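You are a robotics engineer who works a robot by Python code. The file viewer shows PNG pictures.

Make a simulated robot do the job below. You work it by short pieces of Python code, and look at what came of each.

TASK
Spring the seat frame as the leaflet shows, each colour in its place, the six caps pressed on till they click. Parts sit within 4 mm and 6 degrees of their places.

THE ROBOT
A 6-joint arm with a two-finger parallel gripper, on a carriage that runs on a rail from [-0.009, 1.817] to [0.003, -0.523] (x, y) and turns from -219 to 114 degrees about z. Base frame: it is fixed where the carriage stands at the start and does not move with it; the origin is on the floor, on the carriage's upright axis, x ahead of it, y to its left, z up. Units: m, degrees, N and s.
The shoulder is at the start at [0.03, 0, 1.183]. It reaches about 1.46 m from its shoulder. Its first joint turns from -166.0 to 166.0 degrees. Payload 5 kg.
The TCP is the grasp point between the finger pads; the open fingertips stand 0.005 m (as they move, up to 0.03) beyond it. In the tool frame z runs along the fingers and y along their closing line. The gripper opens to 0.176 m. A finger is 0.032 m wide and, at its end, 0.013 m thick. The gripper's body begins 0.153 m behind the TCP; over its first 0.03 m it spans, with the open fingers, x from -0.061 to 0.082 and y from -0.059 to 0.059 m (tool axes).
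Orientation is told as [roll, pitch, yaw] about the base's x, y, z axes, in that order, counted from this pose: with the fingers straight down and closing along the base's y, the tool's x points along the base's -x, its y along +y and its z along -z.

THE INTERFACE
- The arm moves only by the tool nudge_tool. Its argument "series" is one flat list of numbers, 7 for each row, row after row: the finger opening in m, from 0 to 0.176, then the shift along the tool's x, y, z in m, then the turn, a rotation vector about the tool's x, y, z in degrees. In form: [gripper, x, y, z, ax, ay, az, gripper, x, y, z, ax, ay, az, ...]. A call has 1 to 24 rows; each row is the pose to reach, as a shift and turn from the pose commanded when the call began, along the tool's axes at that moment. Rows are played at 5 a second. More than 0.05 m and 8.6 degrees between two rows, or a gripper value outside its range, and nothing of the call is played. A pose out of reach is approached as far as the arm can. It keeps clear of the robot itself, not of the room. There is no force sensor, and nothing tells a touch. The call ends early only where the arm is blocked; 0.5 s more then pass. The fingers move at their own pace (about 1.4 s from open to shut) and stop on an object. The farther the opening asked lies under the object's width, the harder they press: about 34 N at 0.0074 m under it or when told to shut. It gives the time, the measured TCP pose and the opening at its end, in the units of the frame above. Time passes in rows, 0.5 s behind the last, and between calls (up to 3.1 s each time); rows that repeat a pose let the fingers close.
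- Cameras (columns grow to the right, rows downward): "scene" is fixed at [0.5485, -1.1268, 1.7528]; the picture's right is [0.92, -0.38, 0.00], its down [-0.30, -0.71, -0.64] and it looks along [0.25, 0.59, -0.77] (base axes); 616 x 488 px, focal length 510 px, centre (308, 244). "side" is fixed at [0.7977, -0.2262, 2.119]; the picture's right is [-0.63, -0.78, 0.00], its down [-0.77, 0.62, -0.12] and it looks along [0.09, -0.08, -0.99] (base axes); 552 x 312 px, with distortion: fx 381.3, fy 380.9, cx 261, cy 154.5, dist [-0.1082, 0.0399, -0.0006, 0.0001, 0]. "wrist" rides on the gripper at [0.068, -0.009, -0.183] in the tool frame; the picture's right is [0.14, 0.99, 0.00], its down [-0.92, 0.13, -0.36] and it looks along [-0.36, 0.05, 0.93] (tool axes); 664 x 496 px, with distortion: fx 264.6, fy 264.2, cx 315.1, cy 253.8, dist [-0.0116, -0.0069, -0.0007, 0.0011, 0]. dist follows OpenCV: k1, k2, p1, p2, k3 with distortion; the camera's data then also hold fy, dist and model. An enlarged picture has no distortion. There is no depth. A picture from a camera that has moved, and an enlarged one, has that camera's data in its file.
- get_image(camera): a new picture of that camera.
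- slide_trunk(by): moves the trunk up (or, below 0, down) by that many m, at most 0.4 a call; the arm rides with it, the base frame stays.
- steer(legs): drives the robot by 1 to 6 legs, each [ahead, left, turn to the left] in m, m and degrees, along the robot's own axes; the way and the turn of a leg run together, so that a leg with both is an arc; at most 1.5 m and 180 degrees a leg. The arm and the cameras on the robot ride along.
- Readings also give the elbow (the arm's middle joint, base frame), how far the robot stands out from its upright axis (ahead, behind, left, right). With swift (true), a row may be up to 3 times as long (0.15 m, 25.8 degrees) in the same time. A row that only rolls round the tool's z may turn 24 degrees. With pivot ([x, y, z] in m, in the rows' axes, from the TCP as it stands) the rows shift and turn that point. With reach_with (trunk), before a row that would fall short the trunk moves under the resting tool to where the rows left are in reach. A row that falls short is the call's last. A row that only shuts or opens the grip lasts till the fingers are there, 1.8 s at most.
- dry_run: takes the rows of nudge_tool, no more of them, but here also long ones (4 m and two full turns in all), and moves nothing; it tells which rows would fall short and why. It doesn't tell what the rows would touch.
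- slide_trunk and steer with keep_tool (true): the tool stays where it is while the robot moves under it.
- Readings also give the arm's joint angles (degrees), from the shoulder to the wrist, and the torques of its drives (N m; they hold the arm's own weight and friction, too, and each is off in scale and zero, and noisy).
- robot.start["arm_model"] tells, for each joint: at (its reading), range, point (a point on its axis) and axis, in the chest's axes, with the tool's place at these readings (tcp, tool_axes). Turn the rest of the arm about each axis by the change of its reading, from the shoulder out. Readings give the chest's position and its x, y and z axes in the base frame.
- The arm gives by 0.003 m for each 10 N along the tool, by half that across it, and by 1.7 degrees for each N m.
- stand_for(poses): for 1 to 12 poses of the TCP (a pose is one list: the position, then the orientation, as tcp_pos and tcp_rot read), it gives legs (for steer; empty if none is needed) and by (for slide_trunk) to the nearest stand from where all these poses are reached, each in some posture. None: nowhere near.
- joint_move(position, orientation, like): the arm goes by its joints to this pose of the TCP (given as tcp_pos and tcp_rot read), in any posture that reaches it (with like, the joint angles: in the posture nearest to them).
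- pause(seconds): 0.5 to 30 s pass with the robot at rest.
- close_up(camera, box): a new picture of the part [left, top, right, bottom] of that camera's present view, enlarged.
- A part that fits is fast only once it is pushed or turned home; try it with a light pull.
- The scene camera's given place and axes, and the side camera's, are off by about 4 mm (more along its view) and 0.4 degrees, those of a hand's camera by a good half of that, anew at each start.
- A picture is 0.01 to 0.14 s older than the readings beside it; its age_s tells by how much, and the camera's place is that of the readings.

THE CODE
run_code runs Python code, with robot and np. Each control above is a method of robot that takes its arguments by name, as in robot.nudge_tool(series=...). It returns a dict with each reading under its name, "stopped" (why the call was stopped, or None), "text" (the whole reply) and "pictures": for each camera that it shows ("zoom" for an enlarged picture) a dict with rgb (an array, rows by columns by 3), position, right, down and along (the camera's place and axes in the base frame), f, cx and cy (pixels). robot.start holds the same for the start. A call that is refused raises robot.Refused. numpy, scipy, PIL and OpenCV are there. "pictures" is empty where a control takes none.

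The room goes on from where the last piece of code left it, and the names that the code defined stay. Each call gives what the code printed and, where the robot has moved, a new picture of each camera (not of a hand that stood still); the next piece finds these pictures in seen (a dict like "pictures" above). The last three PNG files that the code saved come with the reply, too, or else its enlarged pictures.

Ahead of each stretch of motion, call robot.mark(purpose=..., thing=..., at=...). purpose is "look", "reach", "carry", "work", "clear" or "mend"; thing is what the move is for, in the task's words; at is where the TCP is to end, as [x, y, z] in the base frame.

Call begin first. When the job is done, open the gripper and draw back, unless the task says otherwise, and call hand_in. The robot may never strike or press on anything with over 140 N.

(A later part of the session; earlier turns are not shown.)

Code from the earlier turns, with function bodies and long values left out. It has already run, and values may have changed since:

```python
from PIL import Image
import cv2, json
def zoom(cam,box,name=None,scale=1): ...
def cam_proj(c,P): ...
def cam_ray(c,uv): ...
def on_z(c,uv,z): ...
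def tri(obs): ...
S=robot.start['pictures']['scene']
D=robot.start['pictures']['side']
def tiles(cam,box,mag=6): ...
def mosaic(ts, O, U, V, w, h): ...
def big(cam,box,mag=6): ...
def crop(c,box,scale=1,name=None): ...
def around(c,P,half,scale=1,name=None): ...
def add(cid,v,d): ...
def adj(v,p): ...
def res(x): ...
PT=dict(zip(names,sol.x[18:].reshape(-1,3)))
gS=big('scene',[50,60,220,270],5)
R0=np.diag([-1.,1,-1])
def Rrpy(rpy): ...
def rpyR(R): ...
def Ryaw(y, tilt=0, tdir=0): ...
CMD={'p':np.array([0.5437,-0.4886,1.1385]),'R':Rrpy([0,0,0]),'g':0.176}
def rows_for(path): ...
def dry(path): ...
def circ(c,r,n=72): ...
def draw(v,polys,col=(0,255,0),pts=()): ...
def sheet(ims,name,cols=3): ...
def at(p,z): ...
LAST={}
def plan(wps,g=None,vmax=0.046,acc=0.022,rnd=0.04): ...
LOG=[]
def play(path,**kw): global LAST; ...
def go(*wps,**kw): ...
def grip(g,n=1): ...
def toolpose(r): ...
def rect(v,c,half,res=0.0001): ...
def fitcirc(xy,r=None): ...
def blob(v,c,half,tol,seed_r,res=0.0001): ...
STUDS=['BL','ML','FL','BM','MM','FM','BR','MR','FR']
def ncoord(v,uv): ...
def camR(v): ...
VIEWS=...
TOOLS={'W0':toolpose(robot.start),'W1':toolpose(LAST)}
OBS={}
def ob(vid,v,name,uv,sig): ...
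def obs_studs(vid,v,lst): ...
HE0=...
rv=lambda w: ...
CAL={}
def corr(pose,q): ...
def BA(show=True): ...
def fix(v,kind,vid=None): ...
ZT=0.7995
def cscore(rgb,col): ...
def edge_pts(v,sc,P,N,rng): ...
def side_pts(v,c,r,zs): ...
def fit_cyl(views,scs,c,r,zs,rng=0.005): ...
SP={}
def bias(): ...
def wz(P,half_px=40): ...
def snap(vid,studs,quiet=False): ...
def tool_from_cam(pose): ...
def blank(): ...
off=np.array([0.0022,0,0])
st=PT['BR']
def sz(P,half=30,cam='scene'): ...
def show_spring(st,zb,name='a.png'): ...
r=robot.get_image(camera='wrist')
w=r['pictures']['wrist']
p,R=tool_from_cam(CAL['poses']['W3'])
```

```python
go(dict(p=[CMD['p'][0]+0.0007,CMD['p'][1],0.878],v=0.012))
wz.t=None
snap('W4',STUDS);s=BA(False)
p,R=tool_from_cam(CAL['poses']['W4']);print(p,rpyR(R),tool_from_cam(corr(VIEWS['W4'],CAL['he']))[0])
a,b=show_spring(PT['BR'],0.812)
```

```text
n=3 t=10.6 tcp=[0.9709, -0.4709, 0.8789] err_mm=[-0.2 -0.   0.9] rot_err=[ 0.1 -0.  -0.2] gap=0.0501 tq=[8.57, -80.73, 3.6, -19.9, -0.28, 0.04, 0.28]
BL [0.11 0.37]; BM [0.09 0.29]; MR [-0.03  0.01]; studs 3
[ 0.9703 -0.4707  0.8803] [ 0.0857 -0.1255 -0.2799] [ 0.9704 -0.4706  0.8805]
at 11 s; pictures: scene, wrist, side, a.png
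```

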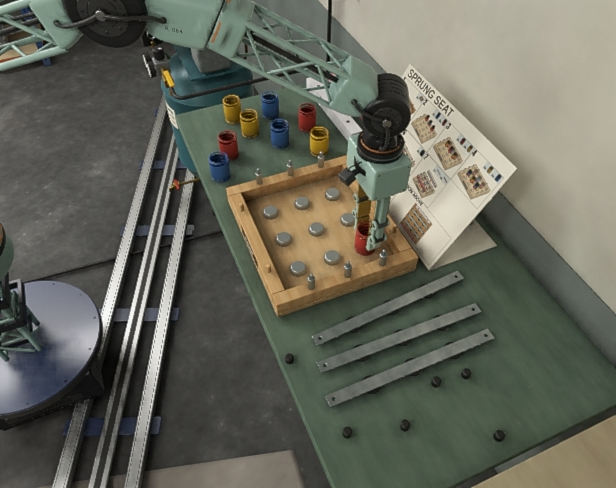

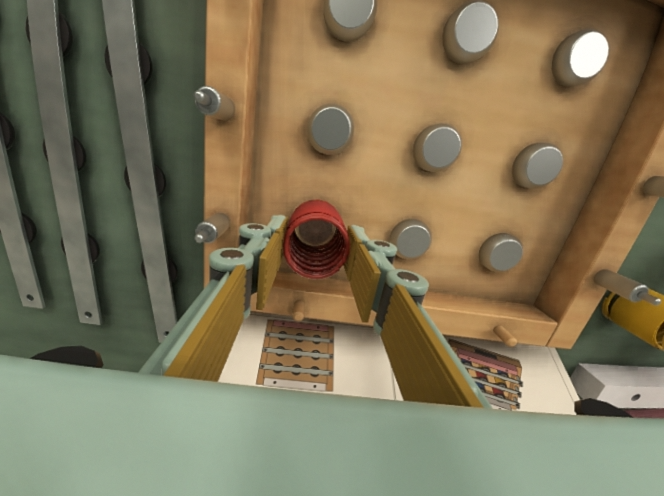

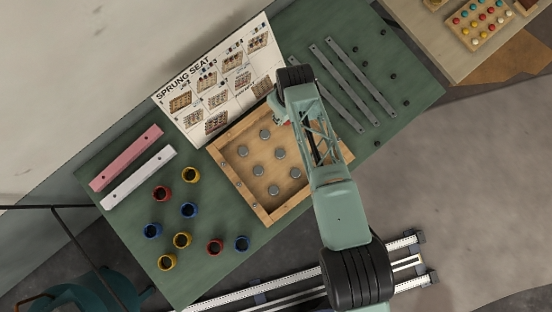

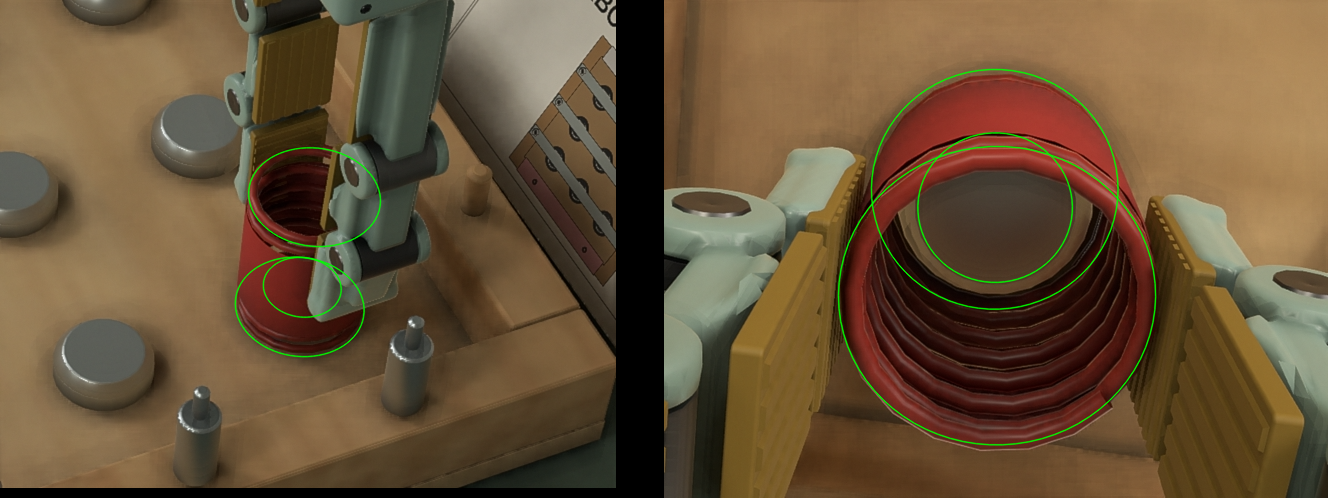

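```python
def rest_pose():
    w=robot.get_image(camera='wrist')['pictures']['wrist'];wz.w=w;wz.t=LAST['time_s']
    return tool_from_cam(corr((w['position'],camR(w)),CAL['he']))
HOLD={}
def release_and_pick(n,thing,yaw=0,gap=0.070):
    c=SP[n];R=Ryaw(yaw)
    robot.mark(purpose='clear',thing='placed spring',at=list(at(CMD['p'],0.95)))
    grip(0.068)
    robot.mark(purpose='reach',thing=thing,at=list(at(c,0.865)))
    path=plan([dict(p=at(CMD['p'],0.96)),dict(p=at(c,0.96),R=R,g=gap),dict(p=at(c,0.89),r=0),dict(p=at(c,0.865),v=0.014)])
    path+=[(path[-1][0],path[-1][1],0.044)]
    play(path)
    p,Rm=rest_pose();pm=(p+np.array(LAST['tcp_pos']))/2
    HOLD.update(n=n,off=CMD['R'].T@(at(c,ZT)-pm));print('rest',p,'spring foot in tool',HOLD['off'])
release_and_pick('B1','blue spring for the back row')
a,b=show_spring(at(SP['B1'],0.80),0.80)
c=fix(sz(at(PT['BR'],0.85)),'S')
sheet([draw(b,[circ(at(SP['B1'],0.866),0.025)]),draw(c,[circ(at(PT['BR'],0.812),0.0255),circ(at(PT['BR'],0.878),0.025)])],'a.png',2)
```

```text
n=1 t=11.4 tcp=[0.9693, -0.4712, 0.8789] err_mm=[-1.8 -0.3  0.9] rot_err=[0.1 0.1 0.2] gap=0.0674 tq=[7.67, -83.79, 3.47, -19.15, -0.28, 0.06, 0.29]
n=18 t=16.3 tcp=[0.9262, -0.016, 0.8645] err_mm=[ 0.5 -0.3 -0.5] rot_err=[0.1 0.1 0.2] gap=0.0492 tq=[7.67, -72.31, 3.48, -15.77, -0.34, 0.22, 0.26]
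rest [ 0.9268 -0.0156  0.8644] spring foot in tool [0.0008 0.0001 0.065 ]
at 16 s; pictures: scene, wrist, side, a.png
```

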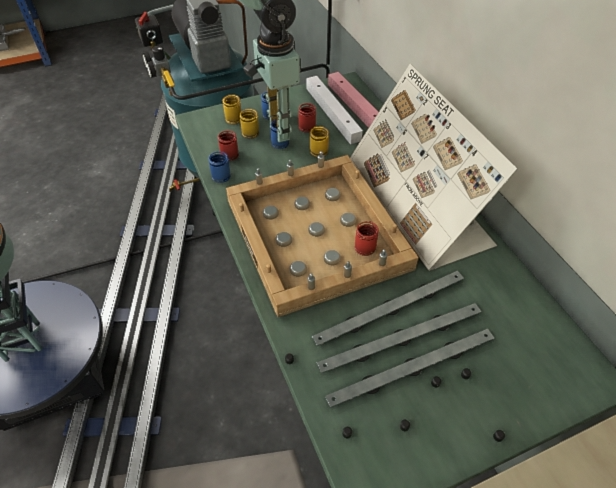

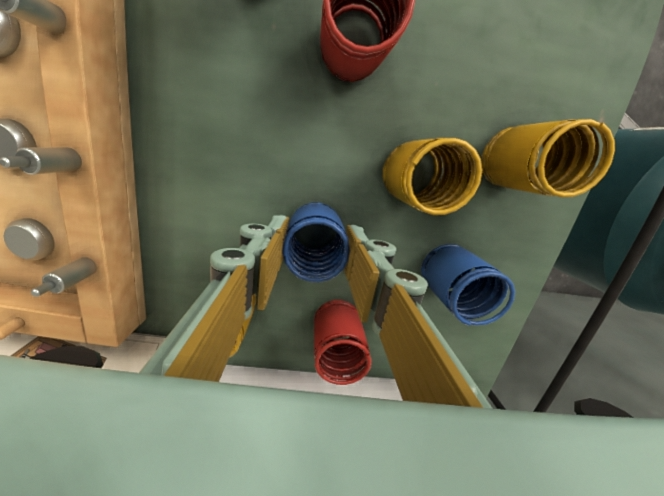

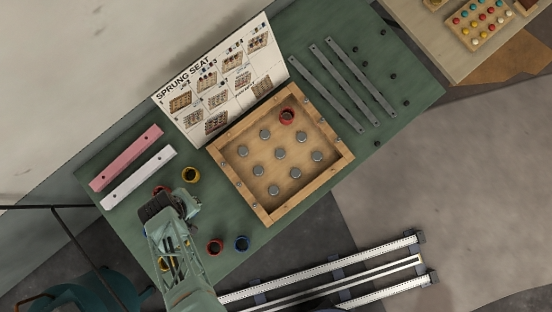

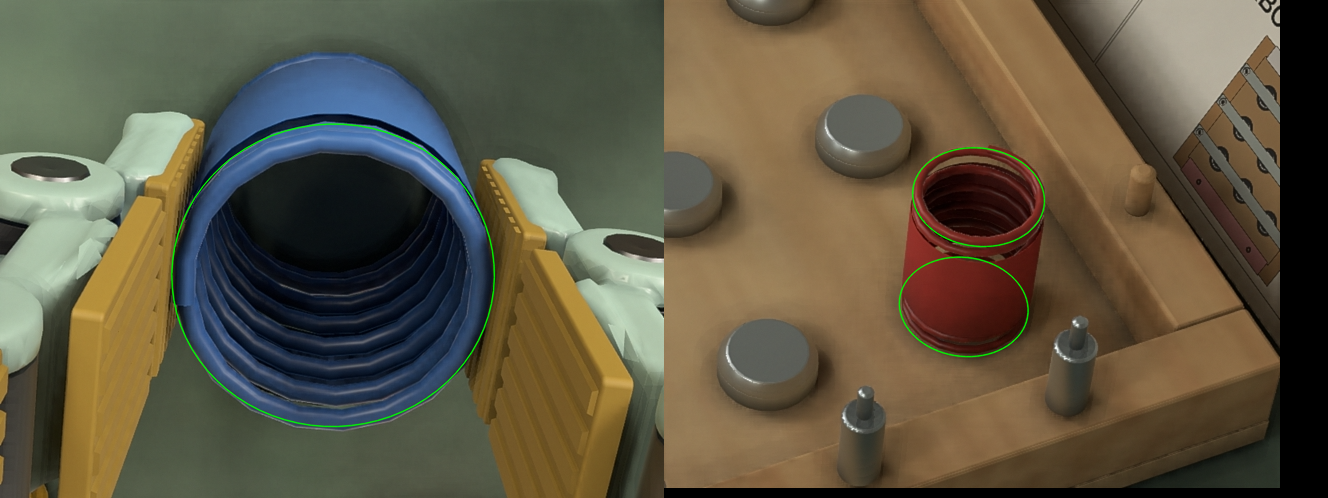

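```python
NW=[5]
def place_spring(sn,thing,yaw=0):
    st=PT[sn];R=Ryaw(yaw);o=HOLD['off'].copy();o[1]=0
    t=at(st,ZT+0.012)-R@o
    robot.mark(purpose='carry',thing=thing,at=list(t))
    go(at(CMD['p'],0.992),dict(p=at(t,0.992),R=R),dict(p=at(t,0.912),r=0),dict(p=t,v=0.012))
    p,Rm=rest_pose();print('rest',p,'want',t)
    vid=f'W{NW[0]}';NW[0]+=1
    snap(vid,[n for n in STUDS if n not in DONE and n!=sn],True);DONE.append(sn)
    return show_spring(st,0.812)
DONE=['BR']
a,b=place_spring('BM','blue spring to the back middle stud')
```

```text
n=18 t=20.2 tcp=[0.9696, -0.3773, 0.8784] err_mm=[-0.6 -1.2  1.9] rot_err=[0.1 0.1 0.2] gap=0.0484 tq=[8.34, -75.38, 3.72, -16.42, -0.16, 0.03, 0.23]
rest [ 0.9699 -0.378   0.8771] want [ 0.9702 -0.3761  0.8765]
studs 3
at 20 s; pictures: scene, wrist, side, a.png
```

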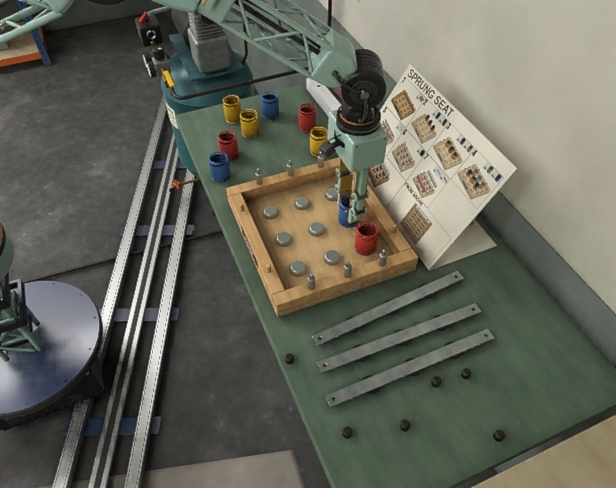

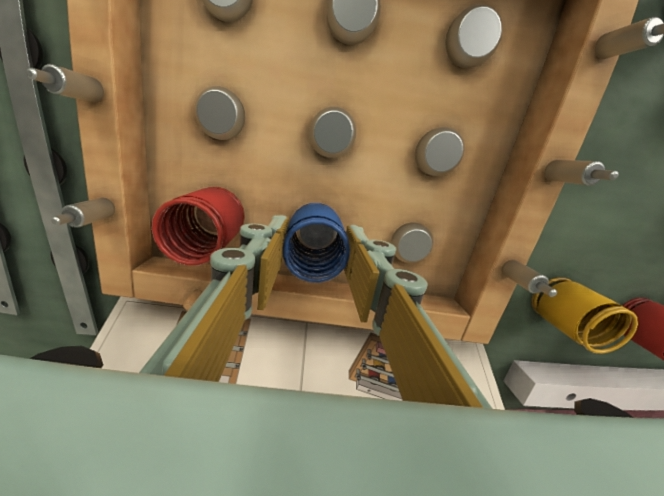

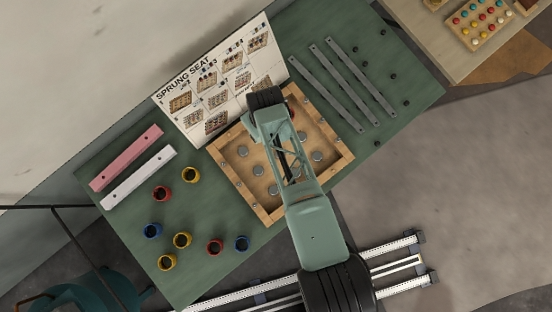

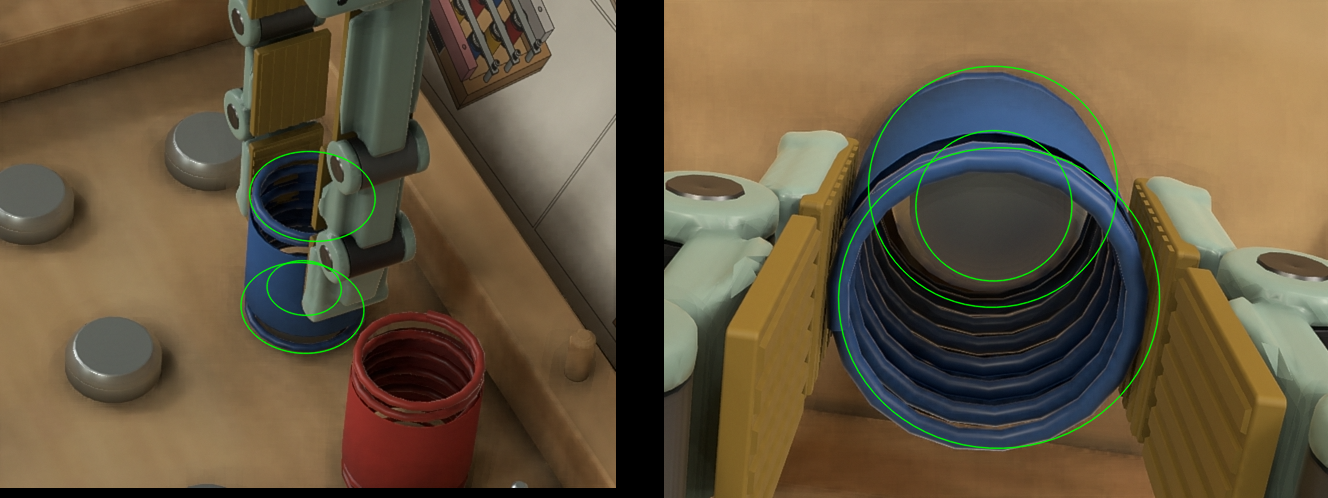

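```python
release_and_pick('R2','red spring for the back row')
assert 0.046<LAST['finger_gap']<0.052
a,b=place_spring('BL','red spring to the back left stud')
```

```text
n=1 t=21.0 tcp=[0.97, -0.377, 0.876] err_mm=[-0.2 -0.9 -0.5] rot_err=[0.1 0.1 0.2] gap=0.0676 tq=[7.42, -80.88, 3.65, -18.12, -0.3, 0.09, 0.29]
n=17 t=25.6 tcp=[1.0271, 0.0225, 0.8641] err_mm=[ 0.5 -1.1 -0.9] rot_err=[0.1 0.1 0.1] gap=0.0505 tq=[7.76, -80.01, 3.57, -18.03, -0.29, 0.18, 0.33]
rest [1.0289 0.0217 0.8646] spring foot in tool [0.0014 0.0015 0.0648]
n=16 t=29.3 tcp=[0.9727, -0.2816, 0.8784] err_mm=[ 0.5 -0.5  2.1] rot_err=[0.1 0.1 0.1] gap=0.0505 tq=[9.11, -78.65, 4.07, -18.09, -0.23, 0.01, 0.22]
rest [ 0.9728 -0.2803  0.879 ] want [ 0.9722 -0.2811  0.8763]
studs 3
at 29 s; pictures: scene, wrist, side, a.png
```

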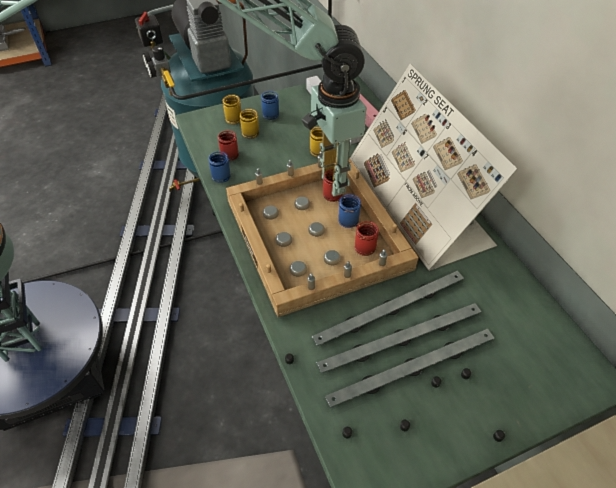

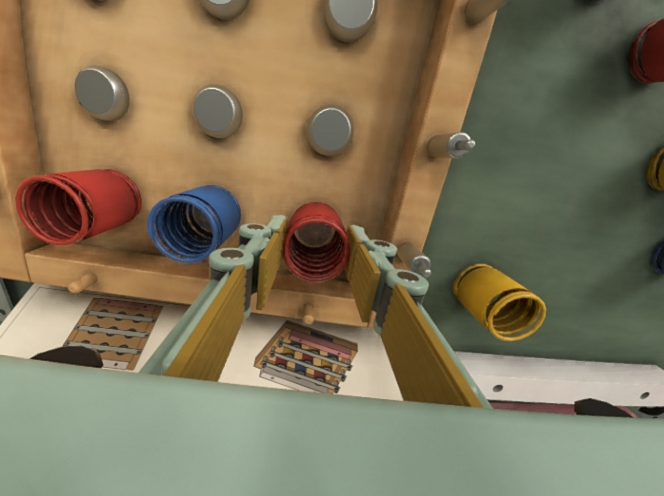

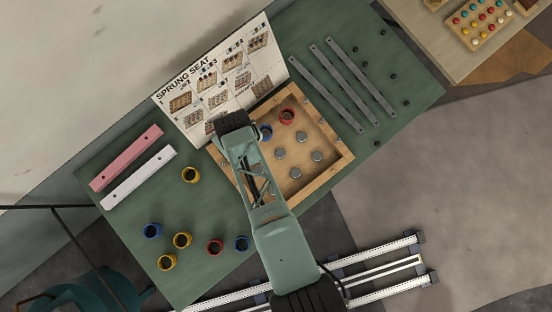

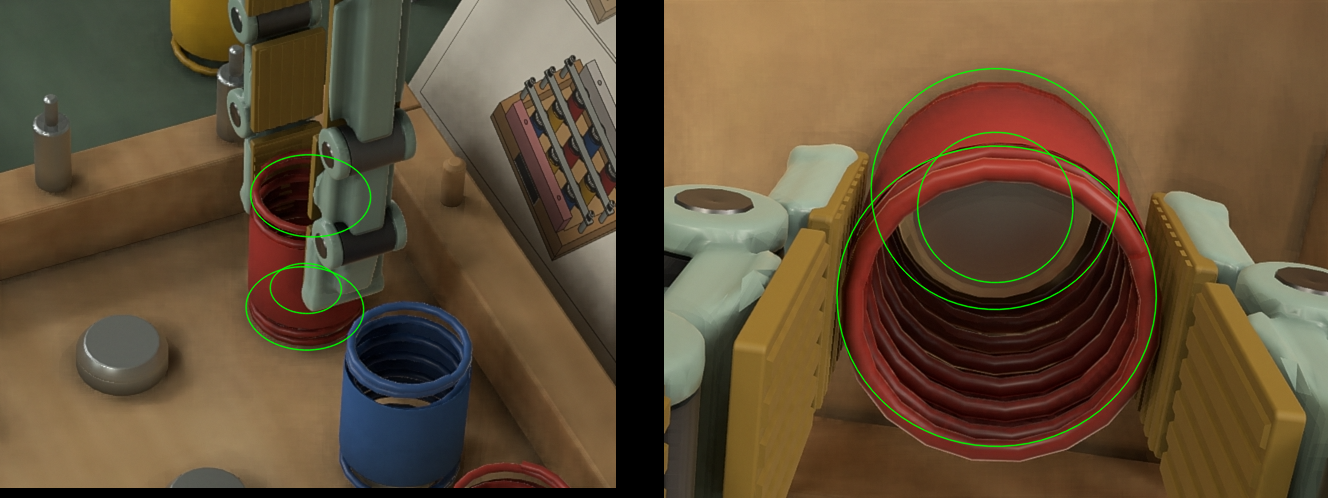

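```python
def cycle(n,sn,what,where,yaw=0):
    release_and_pick(n,f'{what} spring',yaw)
    assert 0.046<LAST['finger_gap']<0.052
    HOLD['off'][0]*=0.5;HOLD['off'][2]=0.0655
    return place_spring(sn,f'{what} spring to the {where} stud')
a,b=cycle('Y1','MR','yellow','middle right')
```

```text
n=1 t=29.9 tcp=[0.9727, -0.2794, 0.8775] err_mm=[0.5 1.7 1.2] rot_err=[0.1 0.1 0.1] gap=0.0677 tq=[7.79, -78.12, 3.98, -17.48, -0.26, 0.14, 0.34]
n=13 t=33.8 tcp=[1.0157, -0.0919, 0.8648] err_mm=[ 0.7 -0.2 -0.2] rot_err=[0.1 0.  0. ] gap=0.0502 tq=[7.69, -79.13, 3.86, -18.13, -0.48, 0.06, 0.42]
rest [ 1.0138 -0.0903  0.8654] spring foot in tool [-0.0003 -0.0006  0.0656]
n=18 t=37.8 tcp=[0.8838, -0.4691, 0.8772] err_mm=[0.8 0.8 0.2] rot_err=[0.4 0.1 0.2] gap=0.0437 tq=[8.11, -78.61, 3.09, -17.19, -0.28, 0.15, 0.32]
rest [ 0.8843 -0.4685  0.8774] want [ 0.883  -0.4699  0.877 ]
studs 3
at 38 s; pictures: scene, wrist, side, a.png
```

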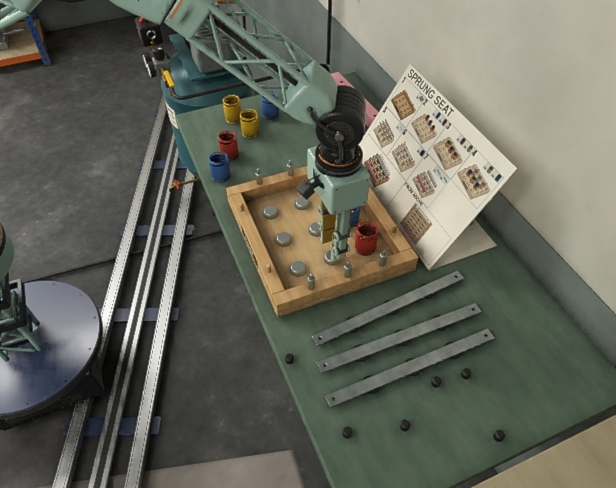

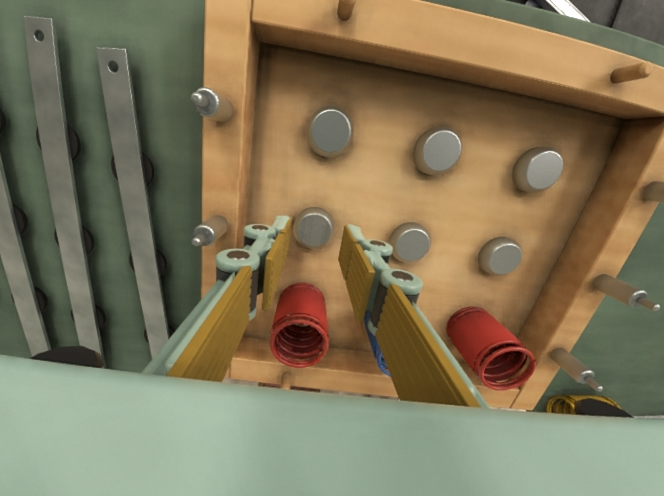

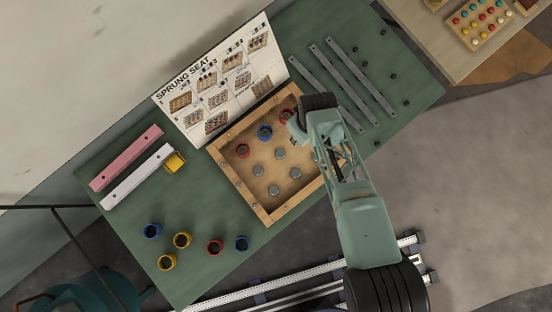

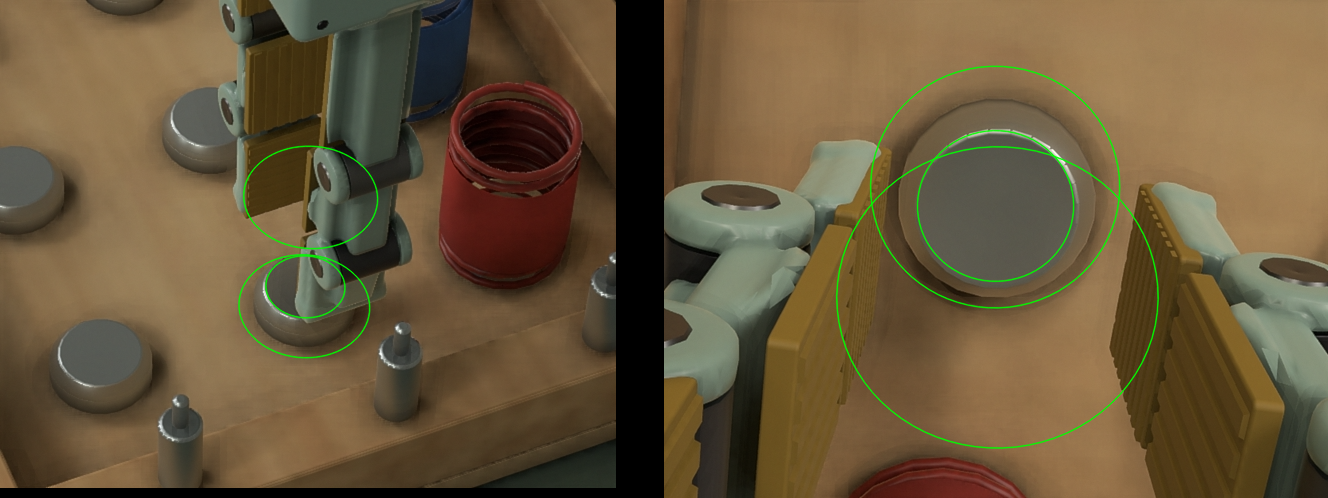

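```python
DONE.remove('MR')
d=fix(big('side',[80,110,230,230],6),'D')
d2=around(d,[1.08,-0.02,0.82],(420,330),1.5)
Image.fromarray(draw(d2,[circ(PT[n],0.006) for n in ['wL','wR','kL','kR']])).save('a.png')
w=fix(robot.close_up(camera='wrist',box=[500,350,664,472])['pictures']['zoom'],'W')
Image.fromarray(w['rgb']).save('b.png')
for c,R,r in LOG[-3:]: print(r['text'][:400])
```

```text
time_s: 29.9
tcp_pos: [0.9727, -0.2794, 0.8775]
tcp_rot: [0.1, 0.1, 0.1]
finger_gap: 0.0677
joint angles: [16.6, 60.2, 0.0, 68.0, 0.1, 51.9, -16.7]
joint torques: [7.79, -78.12, 3.98, -17.48, -0.26, 0.14, 0.34]
elbow: [0.5916, -0.1706, 1.4658]
joints allow a turn about the tool's z of: [190.0, -150.0]
trunk travel left (down, up): [-0.15, 0.2]
robot x, y, heading: [-0.0001, -0.0028, -0.0]
stands o
time_s: 33.8
tcp_pos: [1.0157, -0.0919, 0.8648]
tcp_rot: [0.1, 0.0, 0.0]
finger_gap: 0.0502
joint angles: [5.3, 61.3, 0.0, 67.0, 0.1, 51.6, -5.5]
joint torques: [7.69, -79.13, 3.86, -18.13, -0.48, 0.06, 0.42]
elbow: [0.6201, -0.0544, 1.4559]
joints allow a turn about the tool's z of: [170.0, -160.0]
trunk travel left (down, up): [-0.15, 0.2]
robot x, y, heading: [-0.0001, -0.0028, -0.0]
stands out
time_s: 37.8
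tcp_pos: [0.8838, -0.4691, 0.8772]
tcp_rot: [0.4, 0.1, 0.2]
finger_gap: 0.0437
joint angles: [28.9, 59.5, 0.0, 69.9, 0.3, 50.8, -29.3]
joint torques: [8.11, -78.61, 3.09, -17.19, -0.28, 0.15, 0.32]
elbow: [0.5422, -0.2803, 1.4725]
joints allow a turn about the tool's z of: [200.0, -140.0]
trunk travel left (down, up): [-0.15, 0.2]
robot x, y, heading: [-0.0001, -0.0028, -0.0]
stands o
at 38 s; pictures: a.png, b.png
```

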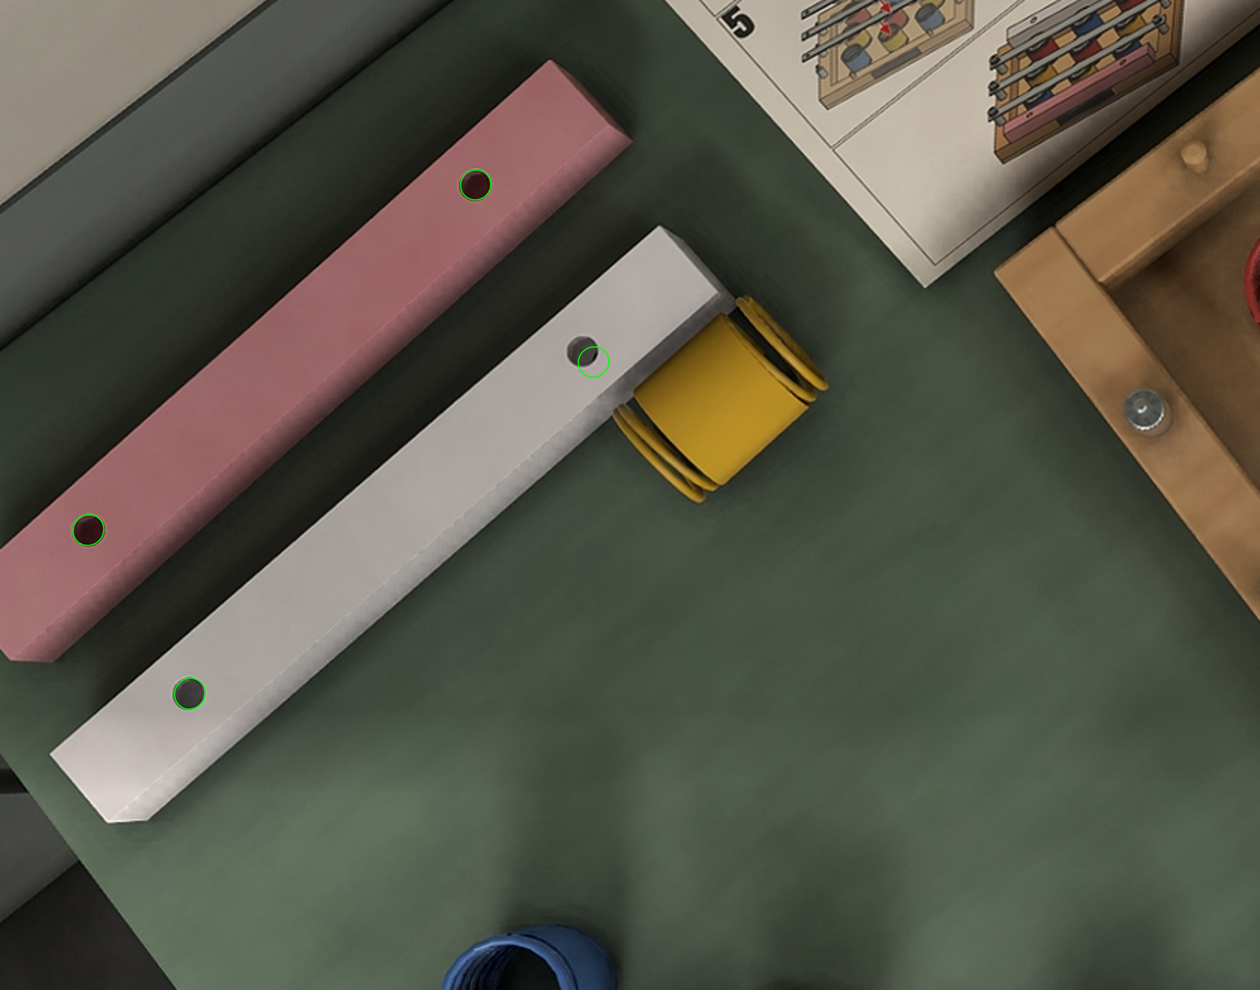

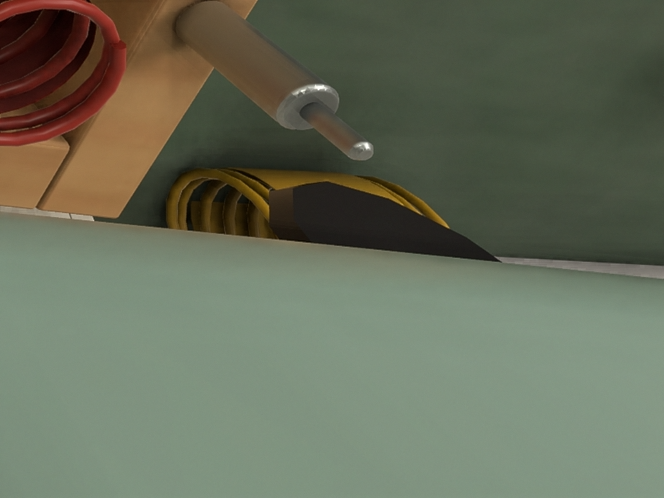

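```python
im,P=rect(d,[1.085,-0.068,ZT+0.025],0.06,0.00015)
m=cscore(im,'Y')>0
ys,xs=np.where(m);xy=P[ys,xs,:2]
(cx,cy),(w_,h_),ang=cv2.minAreaRect((xy*1000).astype(np.float32));print(cx,cy,w_,h_,ang)
Image.fromarray(im).save('a.png')
# hand camera block and pipe
gSf=fix(gS,'S')
for uv in [(38,320),(125,402),(105,265),(186,350),(628,315),(590,165)]:
    dd=cam_ray(gSf,uv)[0];t=(-0.4975-gSf['position'][1])/dd[1];q=gSf['position']+t*dd;print(uv,R0.T@(q-np.array([0.5437,-0.4885,1.1383])))
Sf=fix(S,'S');Df=fix(D,'D')
print('pipe bend',tri([(Sf,(328,67)),(Df,(52,208))]))
```

```text
1087.02197265625 -71.18485260009766 53.21971130371094 74.62954711914062 4.39862585067749
(38, 320) [ 0.0867 -0.009  -0.2016]
(125, 402) [ 0.0752 -0.009  -0.1711]
(105, 265) [ 0.066  -0.009  -0.2129]
(186, 350) [ 0.0554 -0.009  -0.1826]
(628, 315) [-0.0606 -0.009  -0.1602]
(590, 165) [-0.0603 -0.009  -0.2099]
pipe bend (array([1.2658, 0.4061, 0.7276]), [array([-0.8,  0.1]), array([-0.3, -0.8])])
at 38 s; pictures: a.png
```

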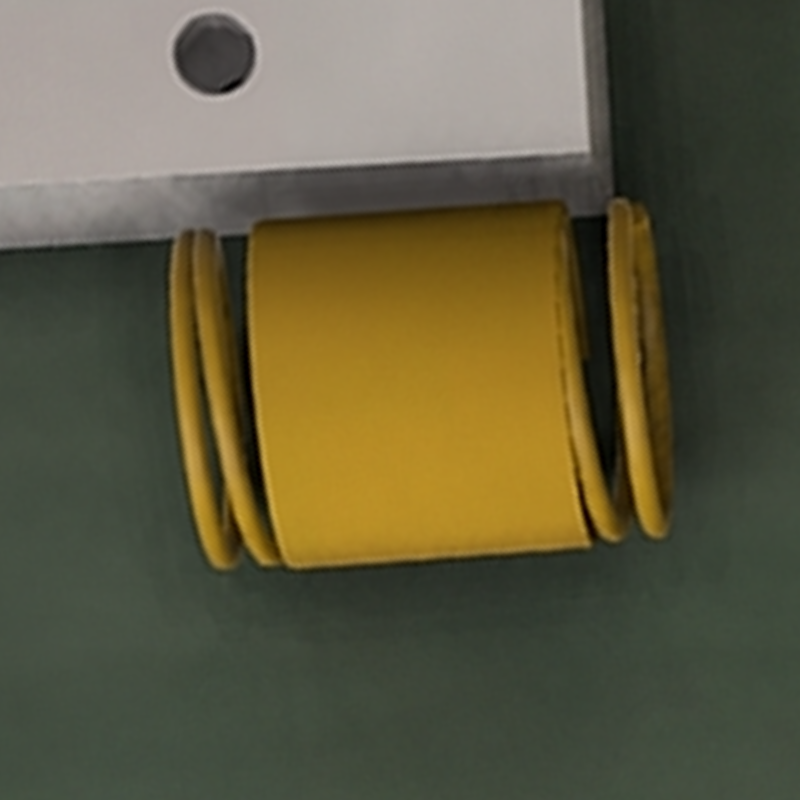

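```python
LY=np.array([1.087,-0.0712,ZT+0.025]);ya=93.5
Rp=Ryaw(ya,45,ya-180);ex=np.array([np.cos(np.radians(ya-90)),np.sin(np.radians(ya-90)),0])
T0=LY-0.019*Rp[:,2]           # TCP for a centred grip
h1=at(T0-0.009*ex,0.905)
wps=[dict(p=at(CMD['p'],0.965),g=0.06),dict(p=[0.95,-0.25,0.975],R=Ryaw(45,20,-110),g=0.075,r=0.1),dict(p=at(h1,0.965),R=Rp),dict(p=h1,v=0.02)]
path=plan(wps);print(len(path))
Rq=Ryaw(0,45,0)
t=dry(path[::4]+[path[-1],(T0-0.05*ex,Rp,0.075),(at(T0-0.05*ex,1.0),Rp,0.05),(np.array([0.87,-0.47,1.0]),Rq,0.05),(np.array([0.87,-0.47,0.86]),Rq,0.05)]);print(t)
if 'every row is in reach' in t:
    robot.mark(purpose='mend',thing='fallen yellow spring',at=list(T0))
    play(path);print(LAST['joint angles'])
    rest_pose()
    a=fix(sz(LY+[0,0,0.02]),'S');b=fix(wz(LY,70),'W')
    ey=np.array([-ex[1],ex[0],0]);tt=np.linspace(0,2*np.pi,60)[:,None]
    rings=[LY+s*0.034*ey+0.025*(np.cos(tt)*ex+np.sin(tt)*np.array([0,0,1])) for s in(-1,1)]
    sheet([draw(v,rings) for v in(a,b)],'a.png',2)
```

```text
20
every row is in reach
n=20 t=42.2 tcp=[1.0773, -0.0581, 0.9045] err_mm=[ 0.1  0.2 -0.5] rot_err=[-0.1  -0.01 -0.2 ] gap=0.0746 tq=[7.71, -84.54, 3.44, -18.98, -2.42, 1.27, 0.3]
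[-9.7, 70.7, 0.0, 51.9, -47.7, 71.7, -62.0]
at 42 s; pictures: scene, wrist, side, a.png
```

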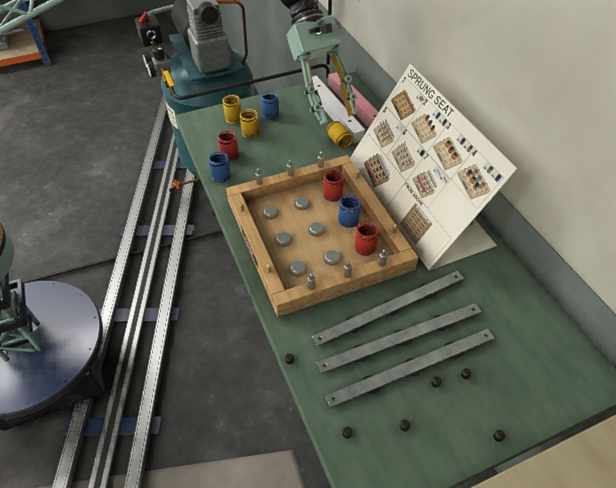

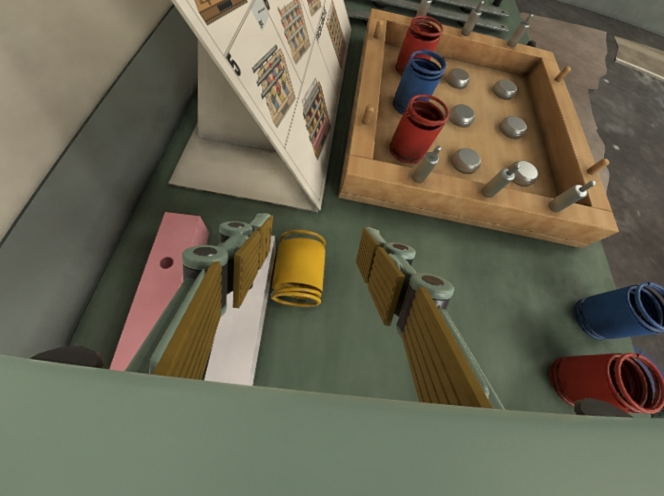

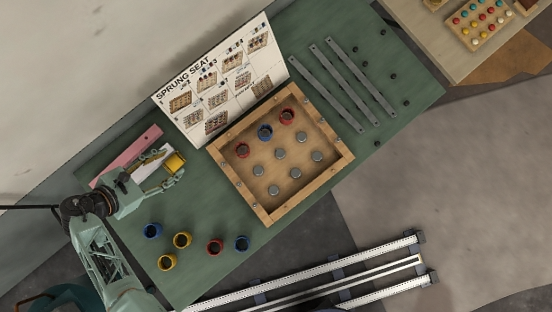

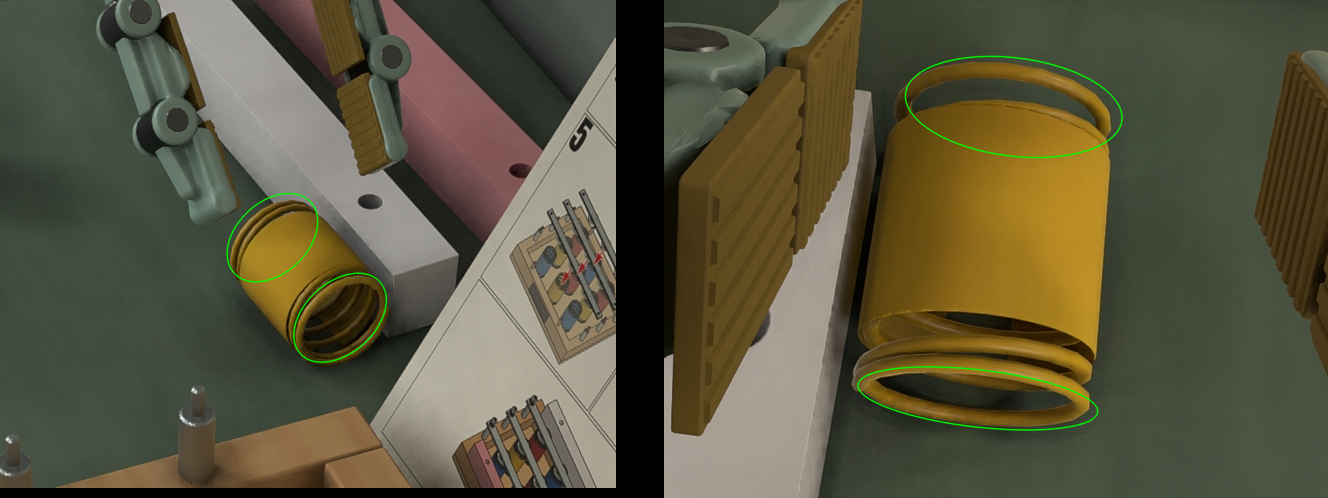

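```python
p0=CMD['p'].copy()
go(dict(p=at(p0,0.8693),v=0.018,r=0.003),dict(p=at(p0-0.042*ex,0.8693),v=0.012,r=0.006),dict(p=at(p0-0.045*ex,0.8375),v=0.012))
rest_pose();G=CMD['p']+0.019*Rp[:,2]
a=fix(sz(G+[0,0,0.02]),'S');b=fix(wz(G,70),'W')
rings=[at(G,0.823)+s*0.034*ey+0.025*(np.cos(tt)*ex+np.sin(tt)*np.array([0,0,1])) for s in(-1,1)]
sheet([draw(v,rings) for v in(a,b)],'a.png',2)
```

```text
n=9 t=44.5 tcp=[1.0318, -0.0607, 0.8397] err_mm=[-0.5  0.4  2.2] rot_err=[ 0.1   0.01 -0.2 ] gap=0.0746 tq=[7.78, -81.35, 3.65, -17.14, -2.11, 1.52, 0.38]
at 45 s; pictures: scene, wrist, side, a.png
```

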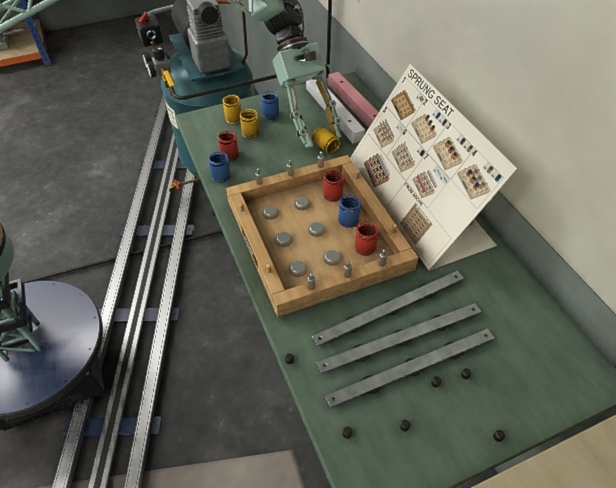

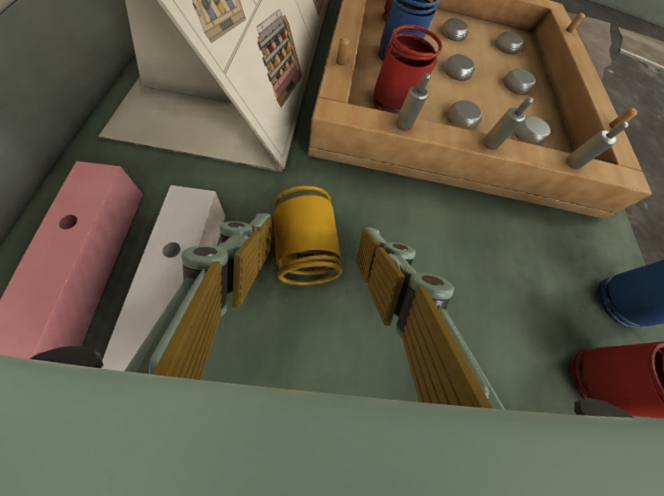

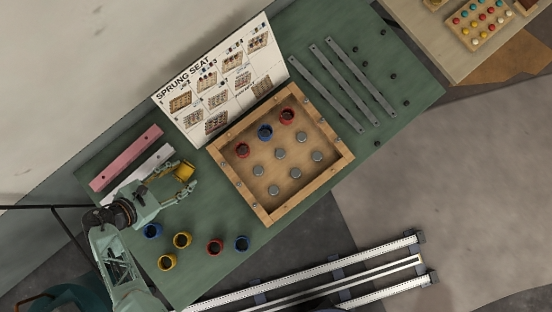

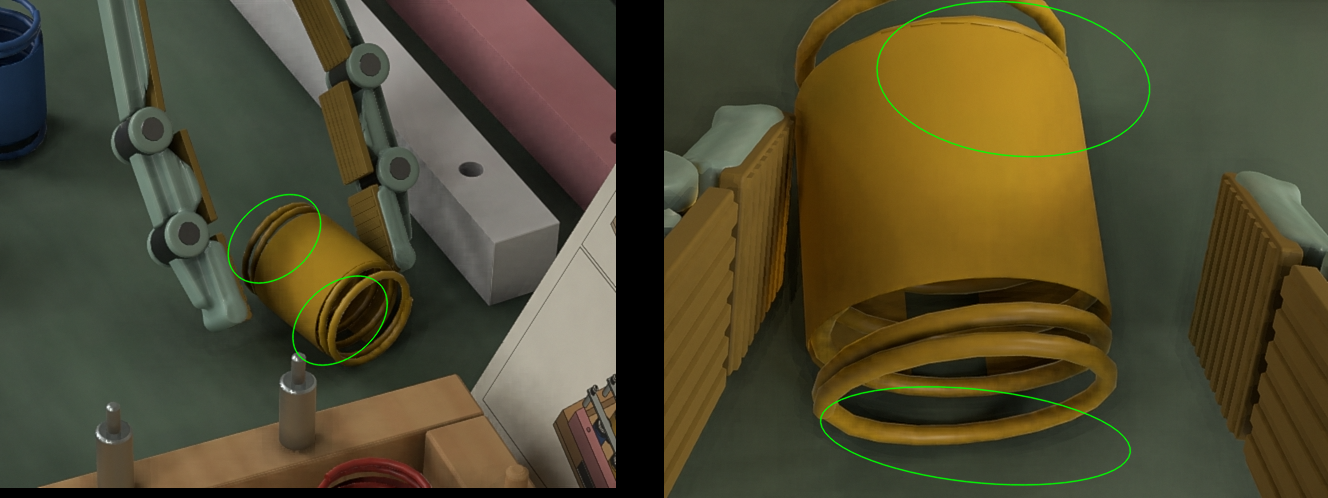

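```python
grip(0.038)
rest_pose()
a=fix(sz(G+[0,0,0.02]),'S');b=fix(wz(G,85),'W')
sheet([draw(v,rings) for v in(a,b)],'a.png',2)
```

```text
n=1 t=45.7 tcp=[1.0319, -0.0608, 0.84] err_mm=[-0.4  0.3  2.5] rot_err=[ 0.1   0.08 -0.17] gap=0.0503 tq=[7.44, -81.4, 4.02, -16.25, -2.01, 1.77, 0.34]
at 46 s; pictures: scene, wrist, side, a.png
```

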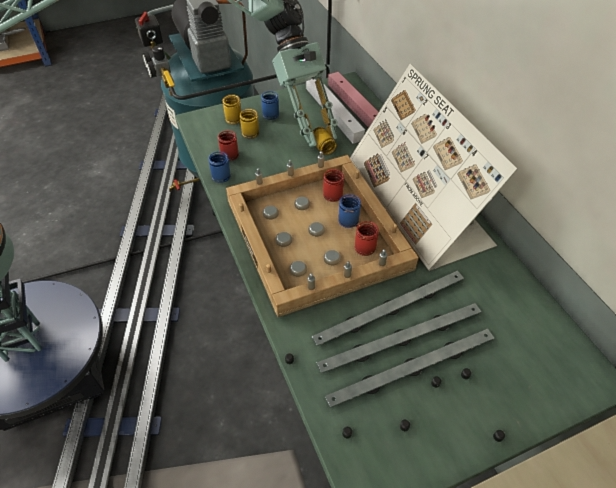

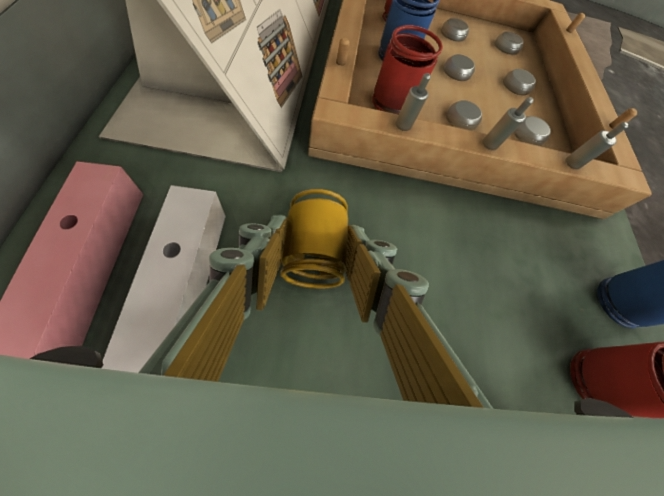

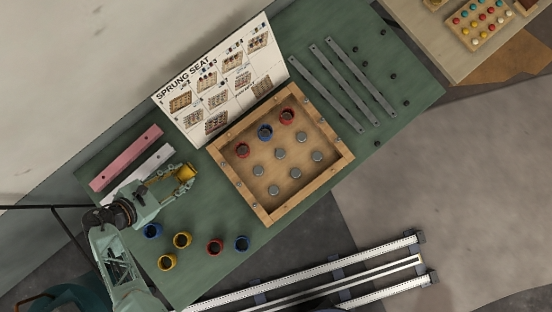

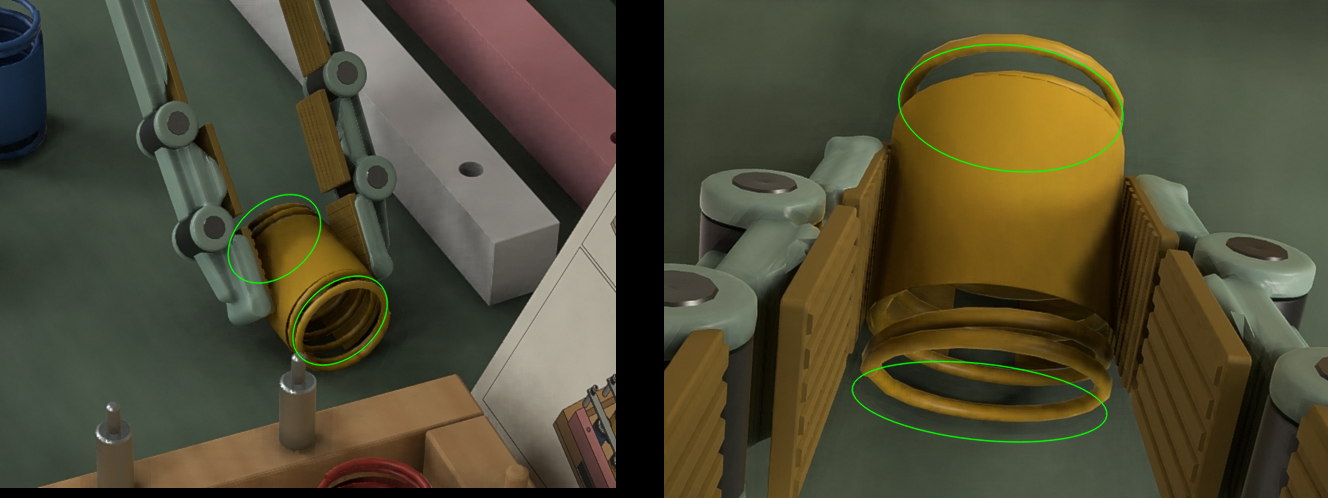

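```python
Cc=at(G-0.004*ey,0.823)
oc=Rp.T@(Cc-np.array([1.0319,-0.0608,0.8395]));ax_t=Rp.T@ey;oc[1]=0
print(oc,ax_t,Rq@ax_t)
st=PT['MR']
t_final=at(st,0.8115+0.034)-Rq@oc
hv=t_final+[0,0,0.03]
robot.mark(purpose='carry',thing='yellow spring to the middle right stud',at=list(t_final))
wps=[dict(p=at(CMD['p'],0.90),v=0.025,r=0),dict(p=at(CMD['p'],0.985),v=0.035),dict(p=at(hv,0.99),R=Rq,v=0.04),dict(p=hv,v=0.025)]
path=plan(wps);print(len(path))
play(path);print(LAST['joint angles'])
p,Rm=rest_pose();print(p,hv)
a,b=show_spring(st,0.8115+0.03)
```

```text
[0.0009 0.     0.0242] [-0.7071  0.     -0.7071] [-0.  0.  1.]
28
n=24 t=51.4 tcp=[0.8696, -0.4666, 0.9761] err_mm=[1.7 0.1 2.1] rot_err=[0.14 0.3  0.14] gap=0.0382 tq=[7.17, -65.76, 3.55, -13.6, 0.55, 1.99, 0.28]
n=4 t=52.7 tcp=[0.8655, -0.4697, 0.8916] err_mm=[-1.1  0.2 -1.6] rot_err=[0.07 0.1  0.17] gap=0.0382 tq=[7.0, -67.7, 3.45, -11.3, 0.2, 2.31, 0.35]
[38.1, 52.2, 0.0, 105.2, 118.7, 29.9, -151.4]
[ 0.8661 -0.47    0.8921] [ 0.8666 -0.4699  0.8932]
at 53 s; pictures: scene, wrist, side, a.png
```

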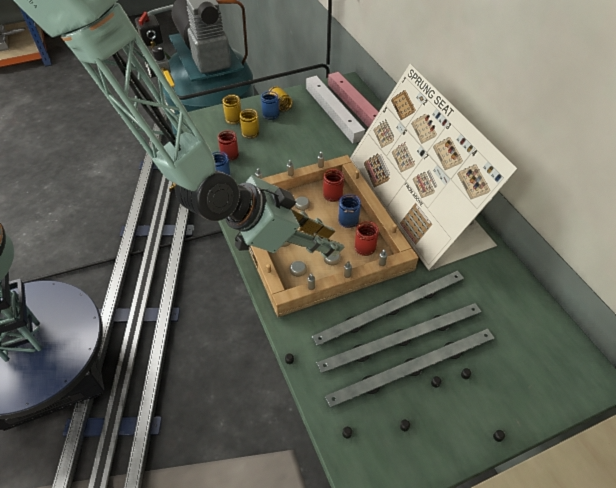

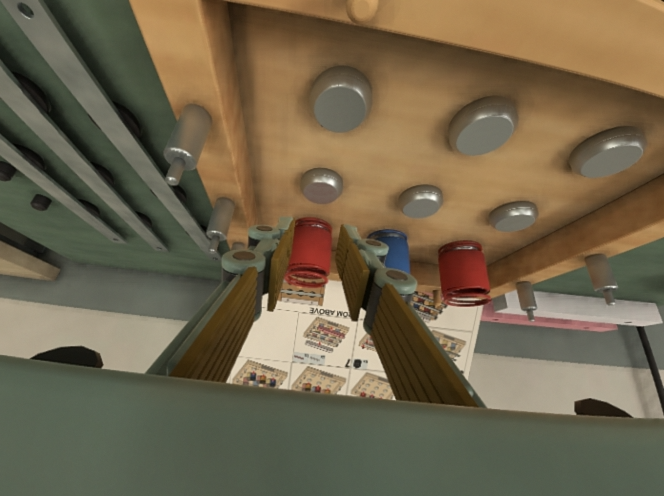

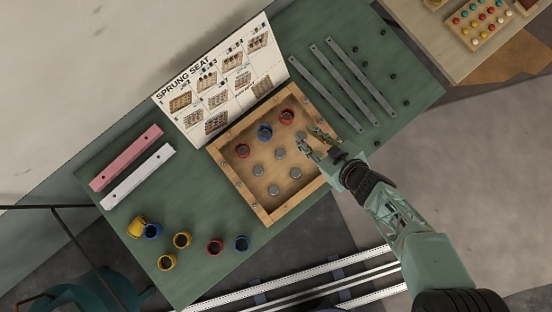

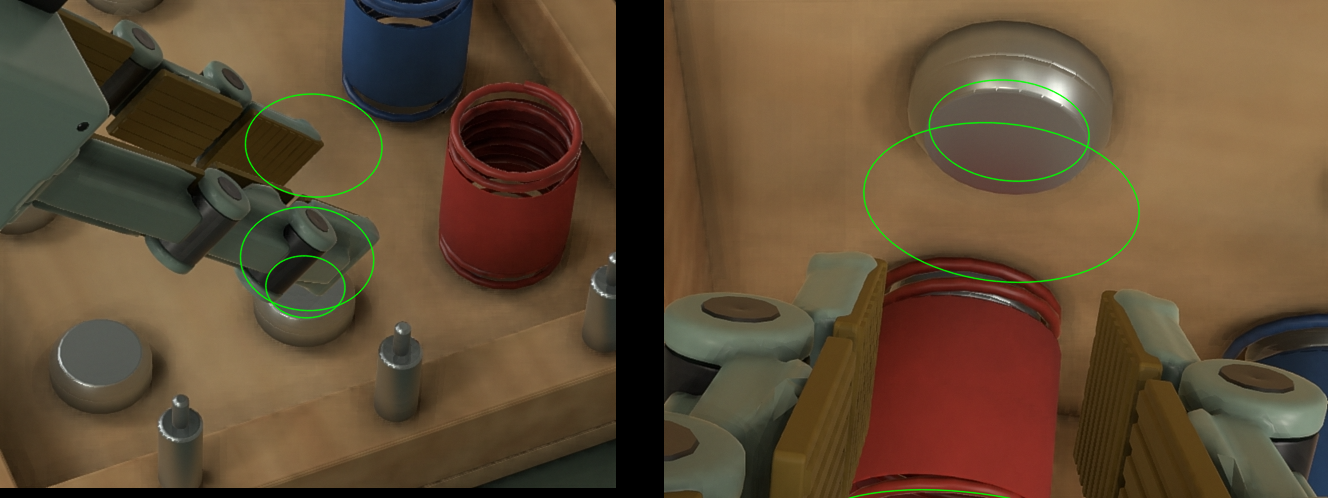

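```python
d=fix(big('side',[80,130,260,290],6),'D')
d2=around(d,[0.97,0.08,0.82],(450,400),1.3)
pol=[circ(PT[n],0.006) for n in ['wL','wR','kL','kR']]+[circ(at(SP[n],0.866),0.025) for n in ['B2','Y2','Y3','R3','B3']]
Image.fromarray(draw(d2,pol)).save('a.png')
s_=fix(sz([0.95,0.12,0.83]),'S')
Image.fromarray(draw(crop(s_,[0,0,616,488],1.8),pol)).save('b.png')
print([ (l[2]['time_s'],l[2]['finger_gap']) for l in LOG])
```

```text
[(3.5, 0.072), (6.1, 0.0501), (9.8, 0.0501), (10.6, 0.0501), (11.4, 0.0674), (16.3, 0.0492), (20.2, 0.0484), (21.0, 0.0676), (25.6, 0.0505), (29.3, 0.0505), (29.9, 0.0677), (33.8, 0.0502), (37.8, 0.0437), (42.2, 0.0746), (44.5, 0.0746), (45.7, 0.0503), (51.4, 0.0382), (52.7, 0.0382)]
at 53 s; pictures: a.png, b.png
```

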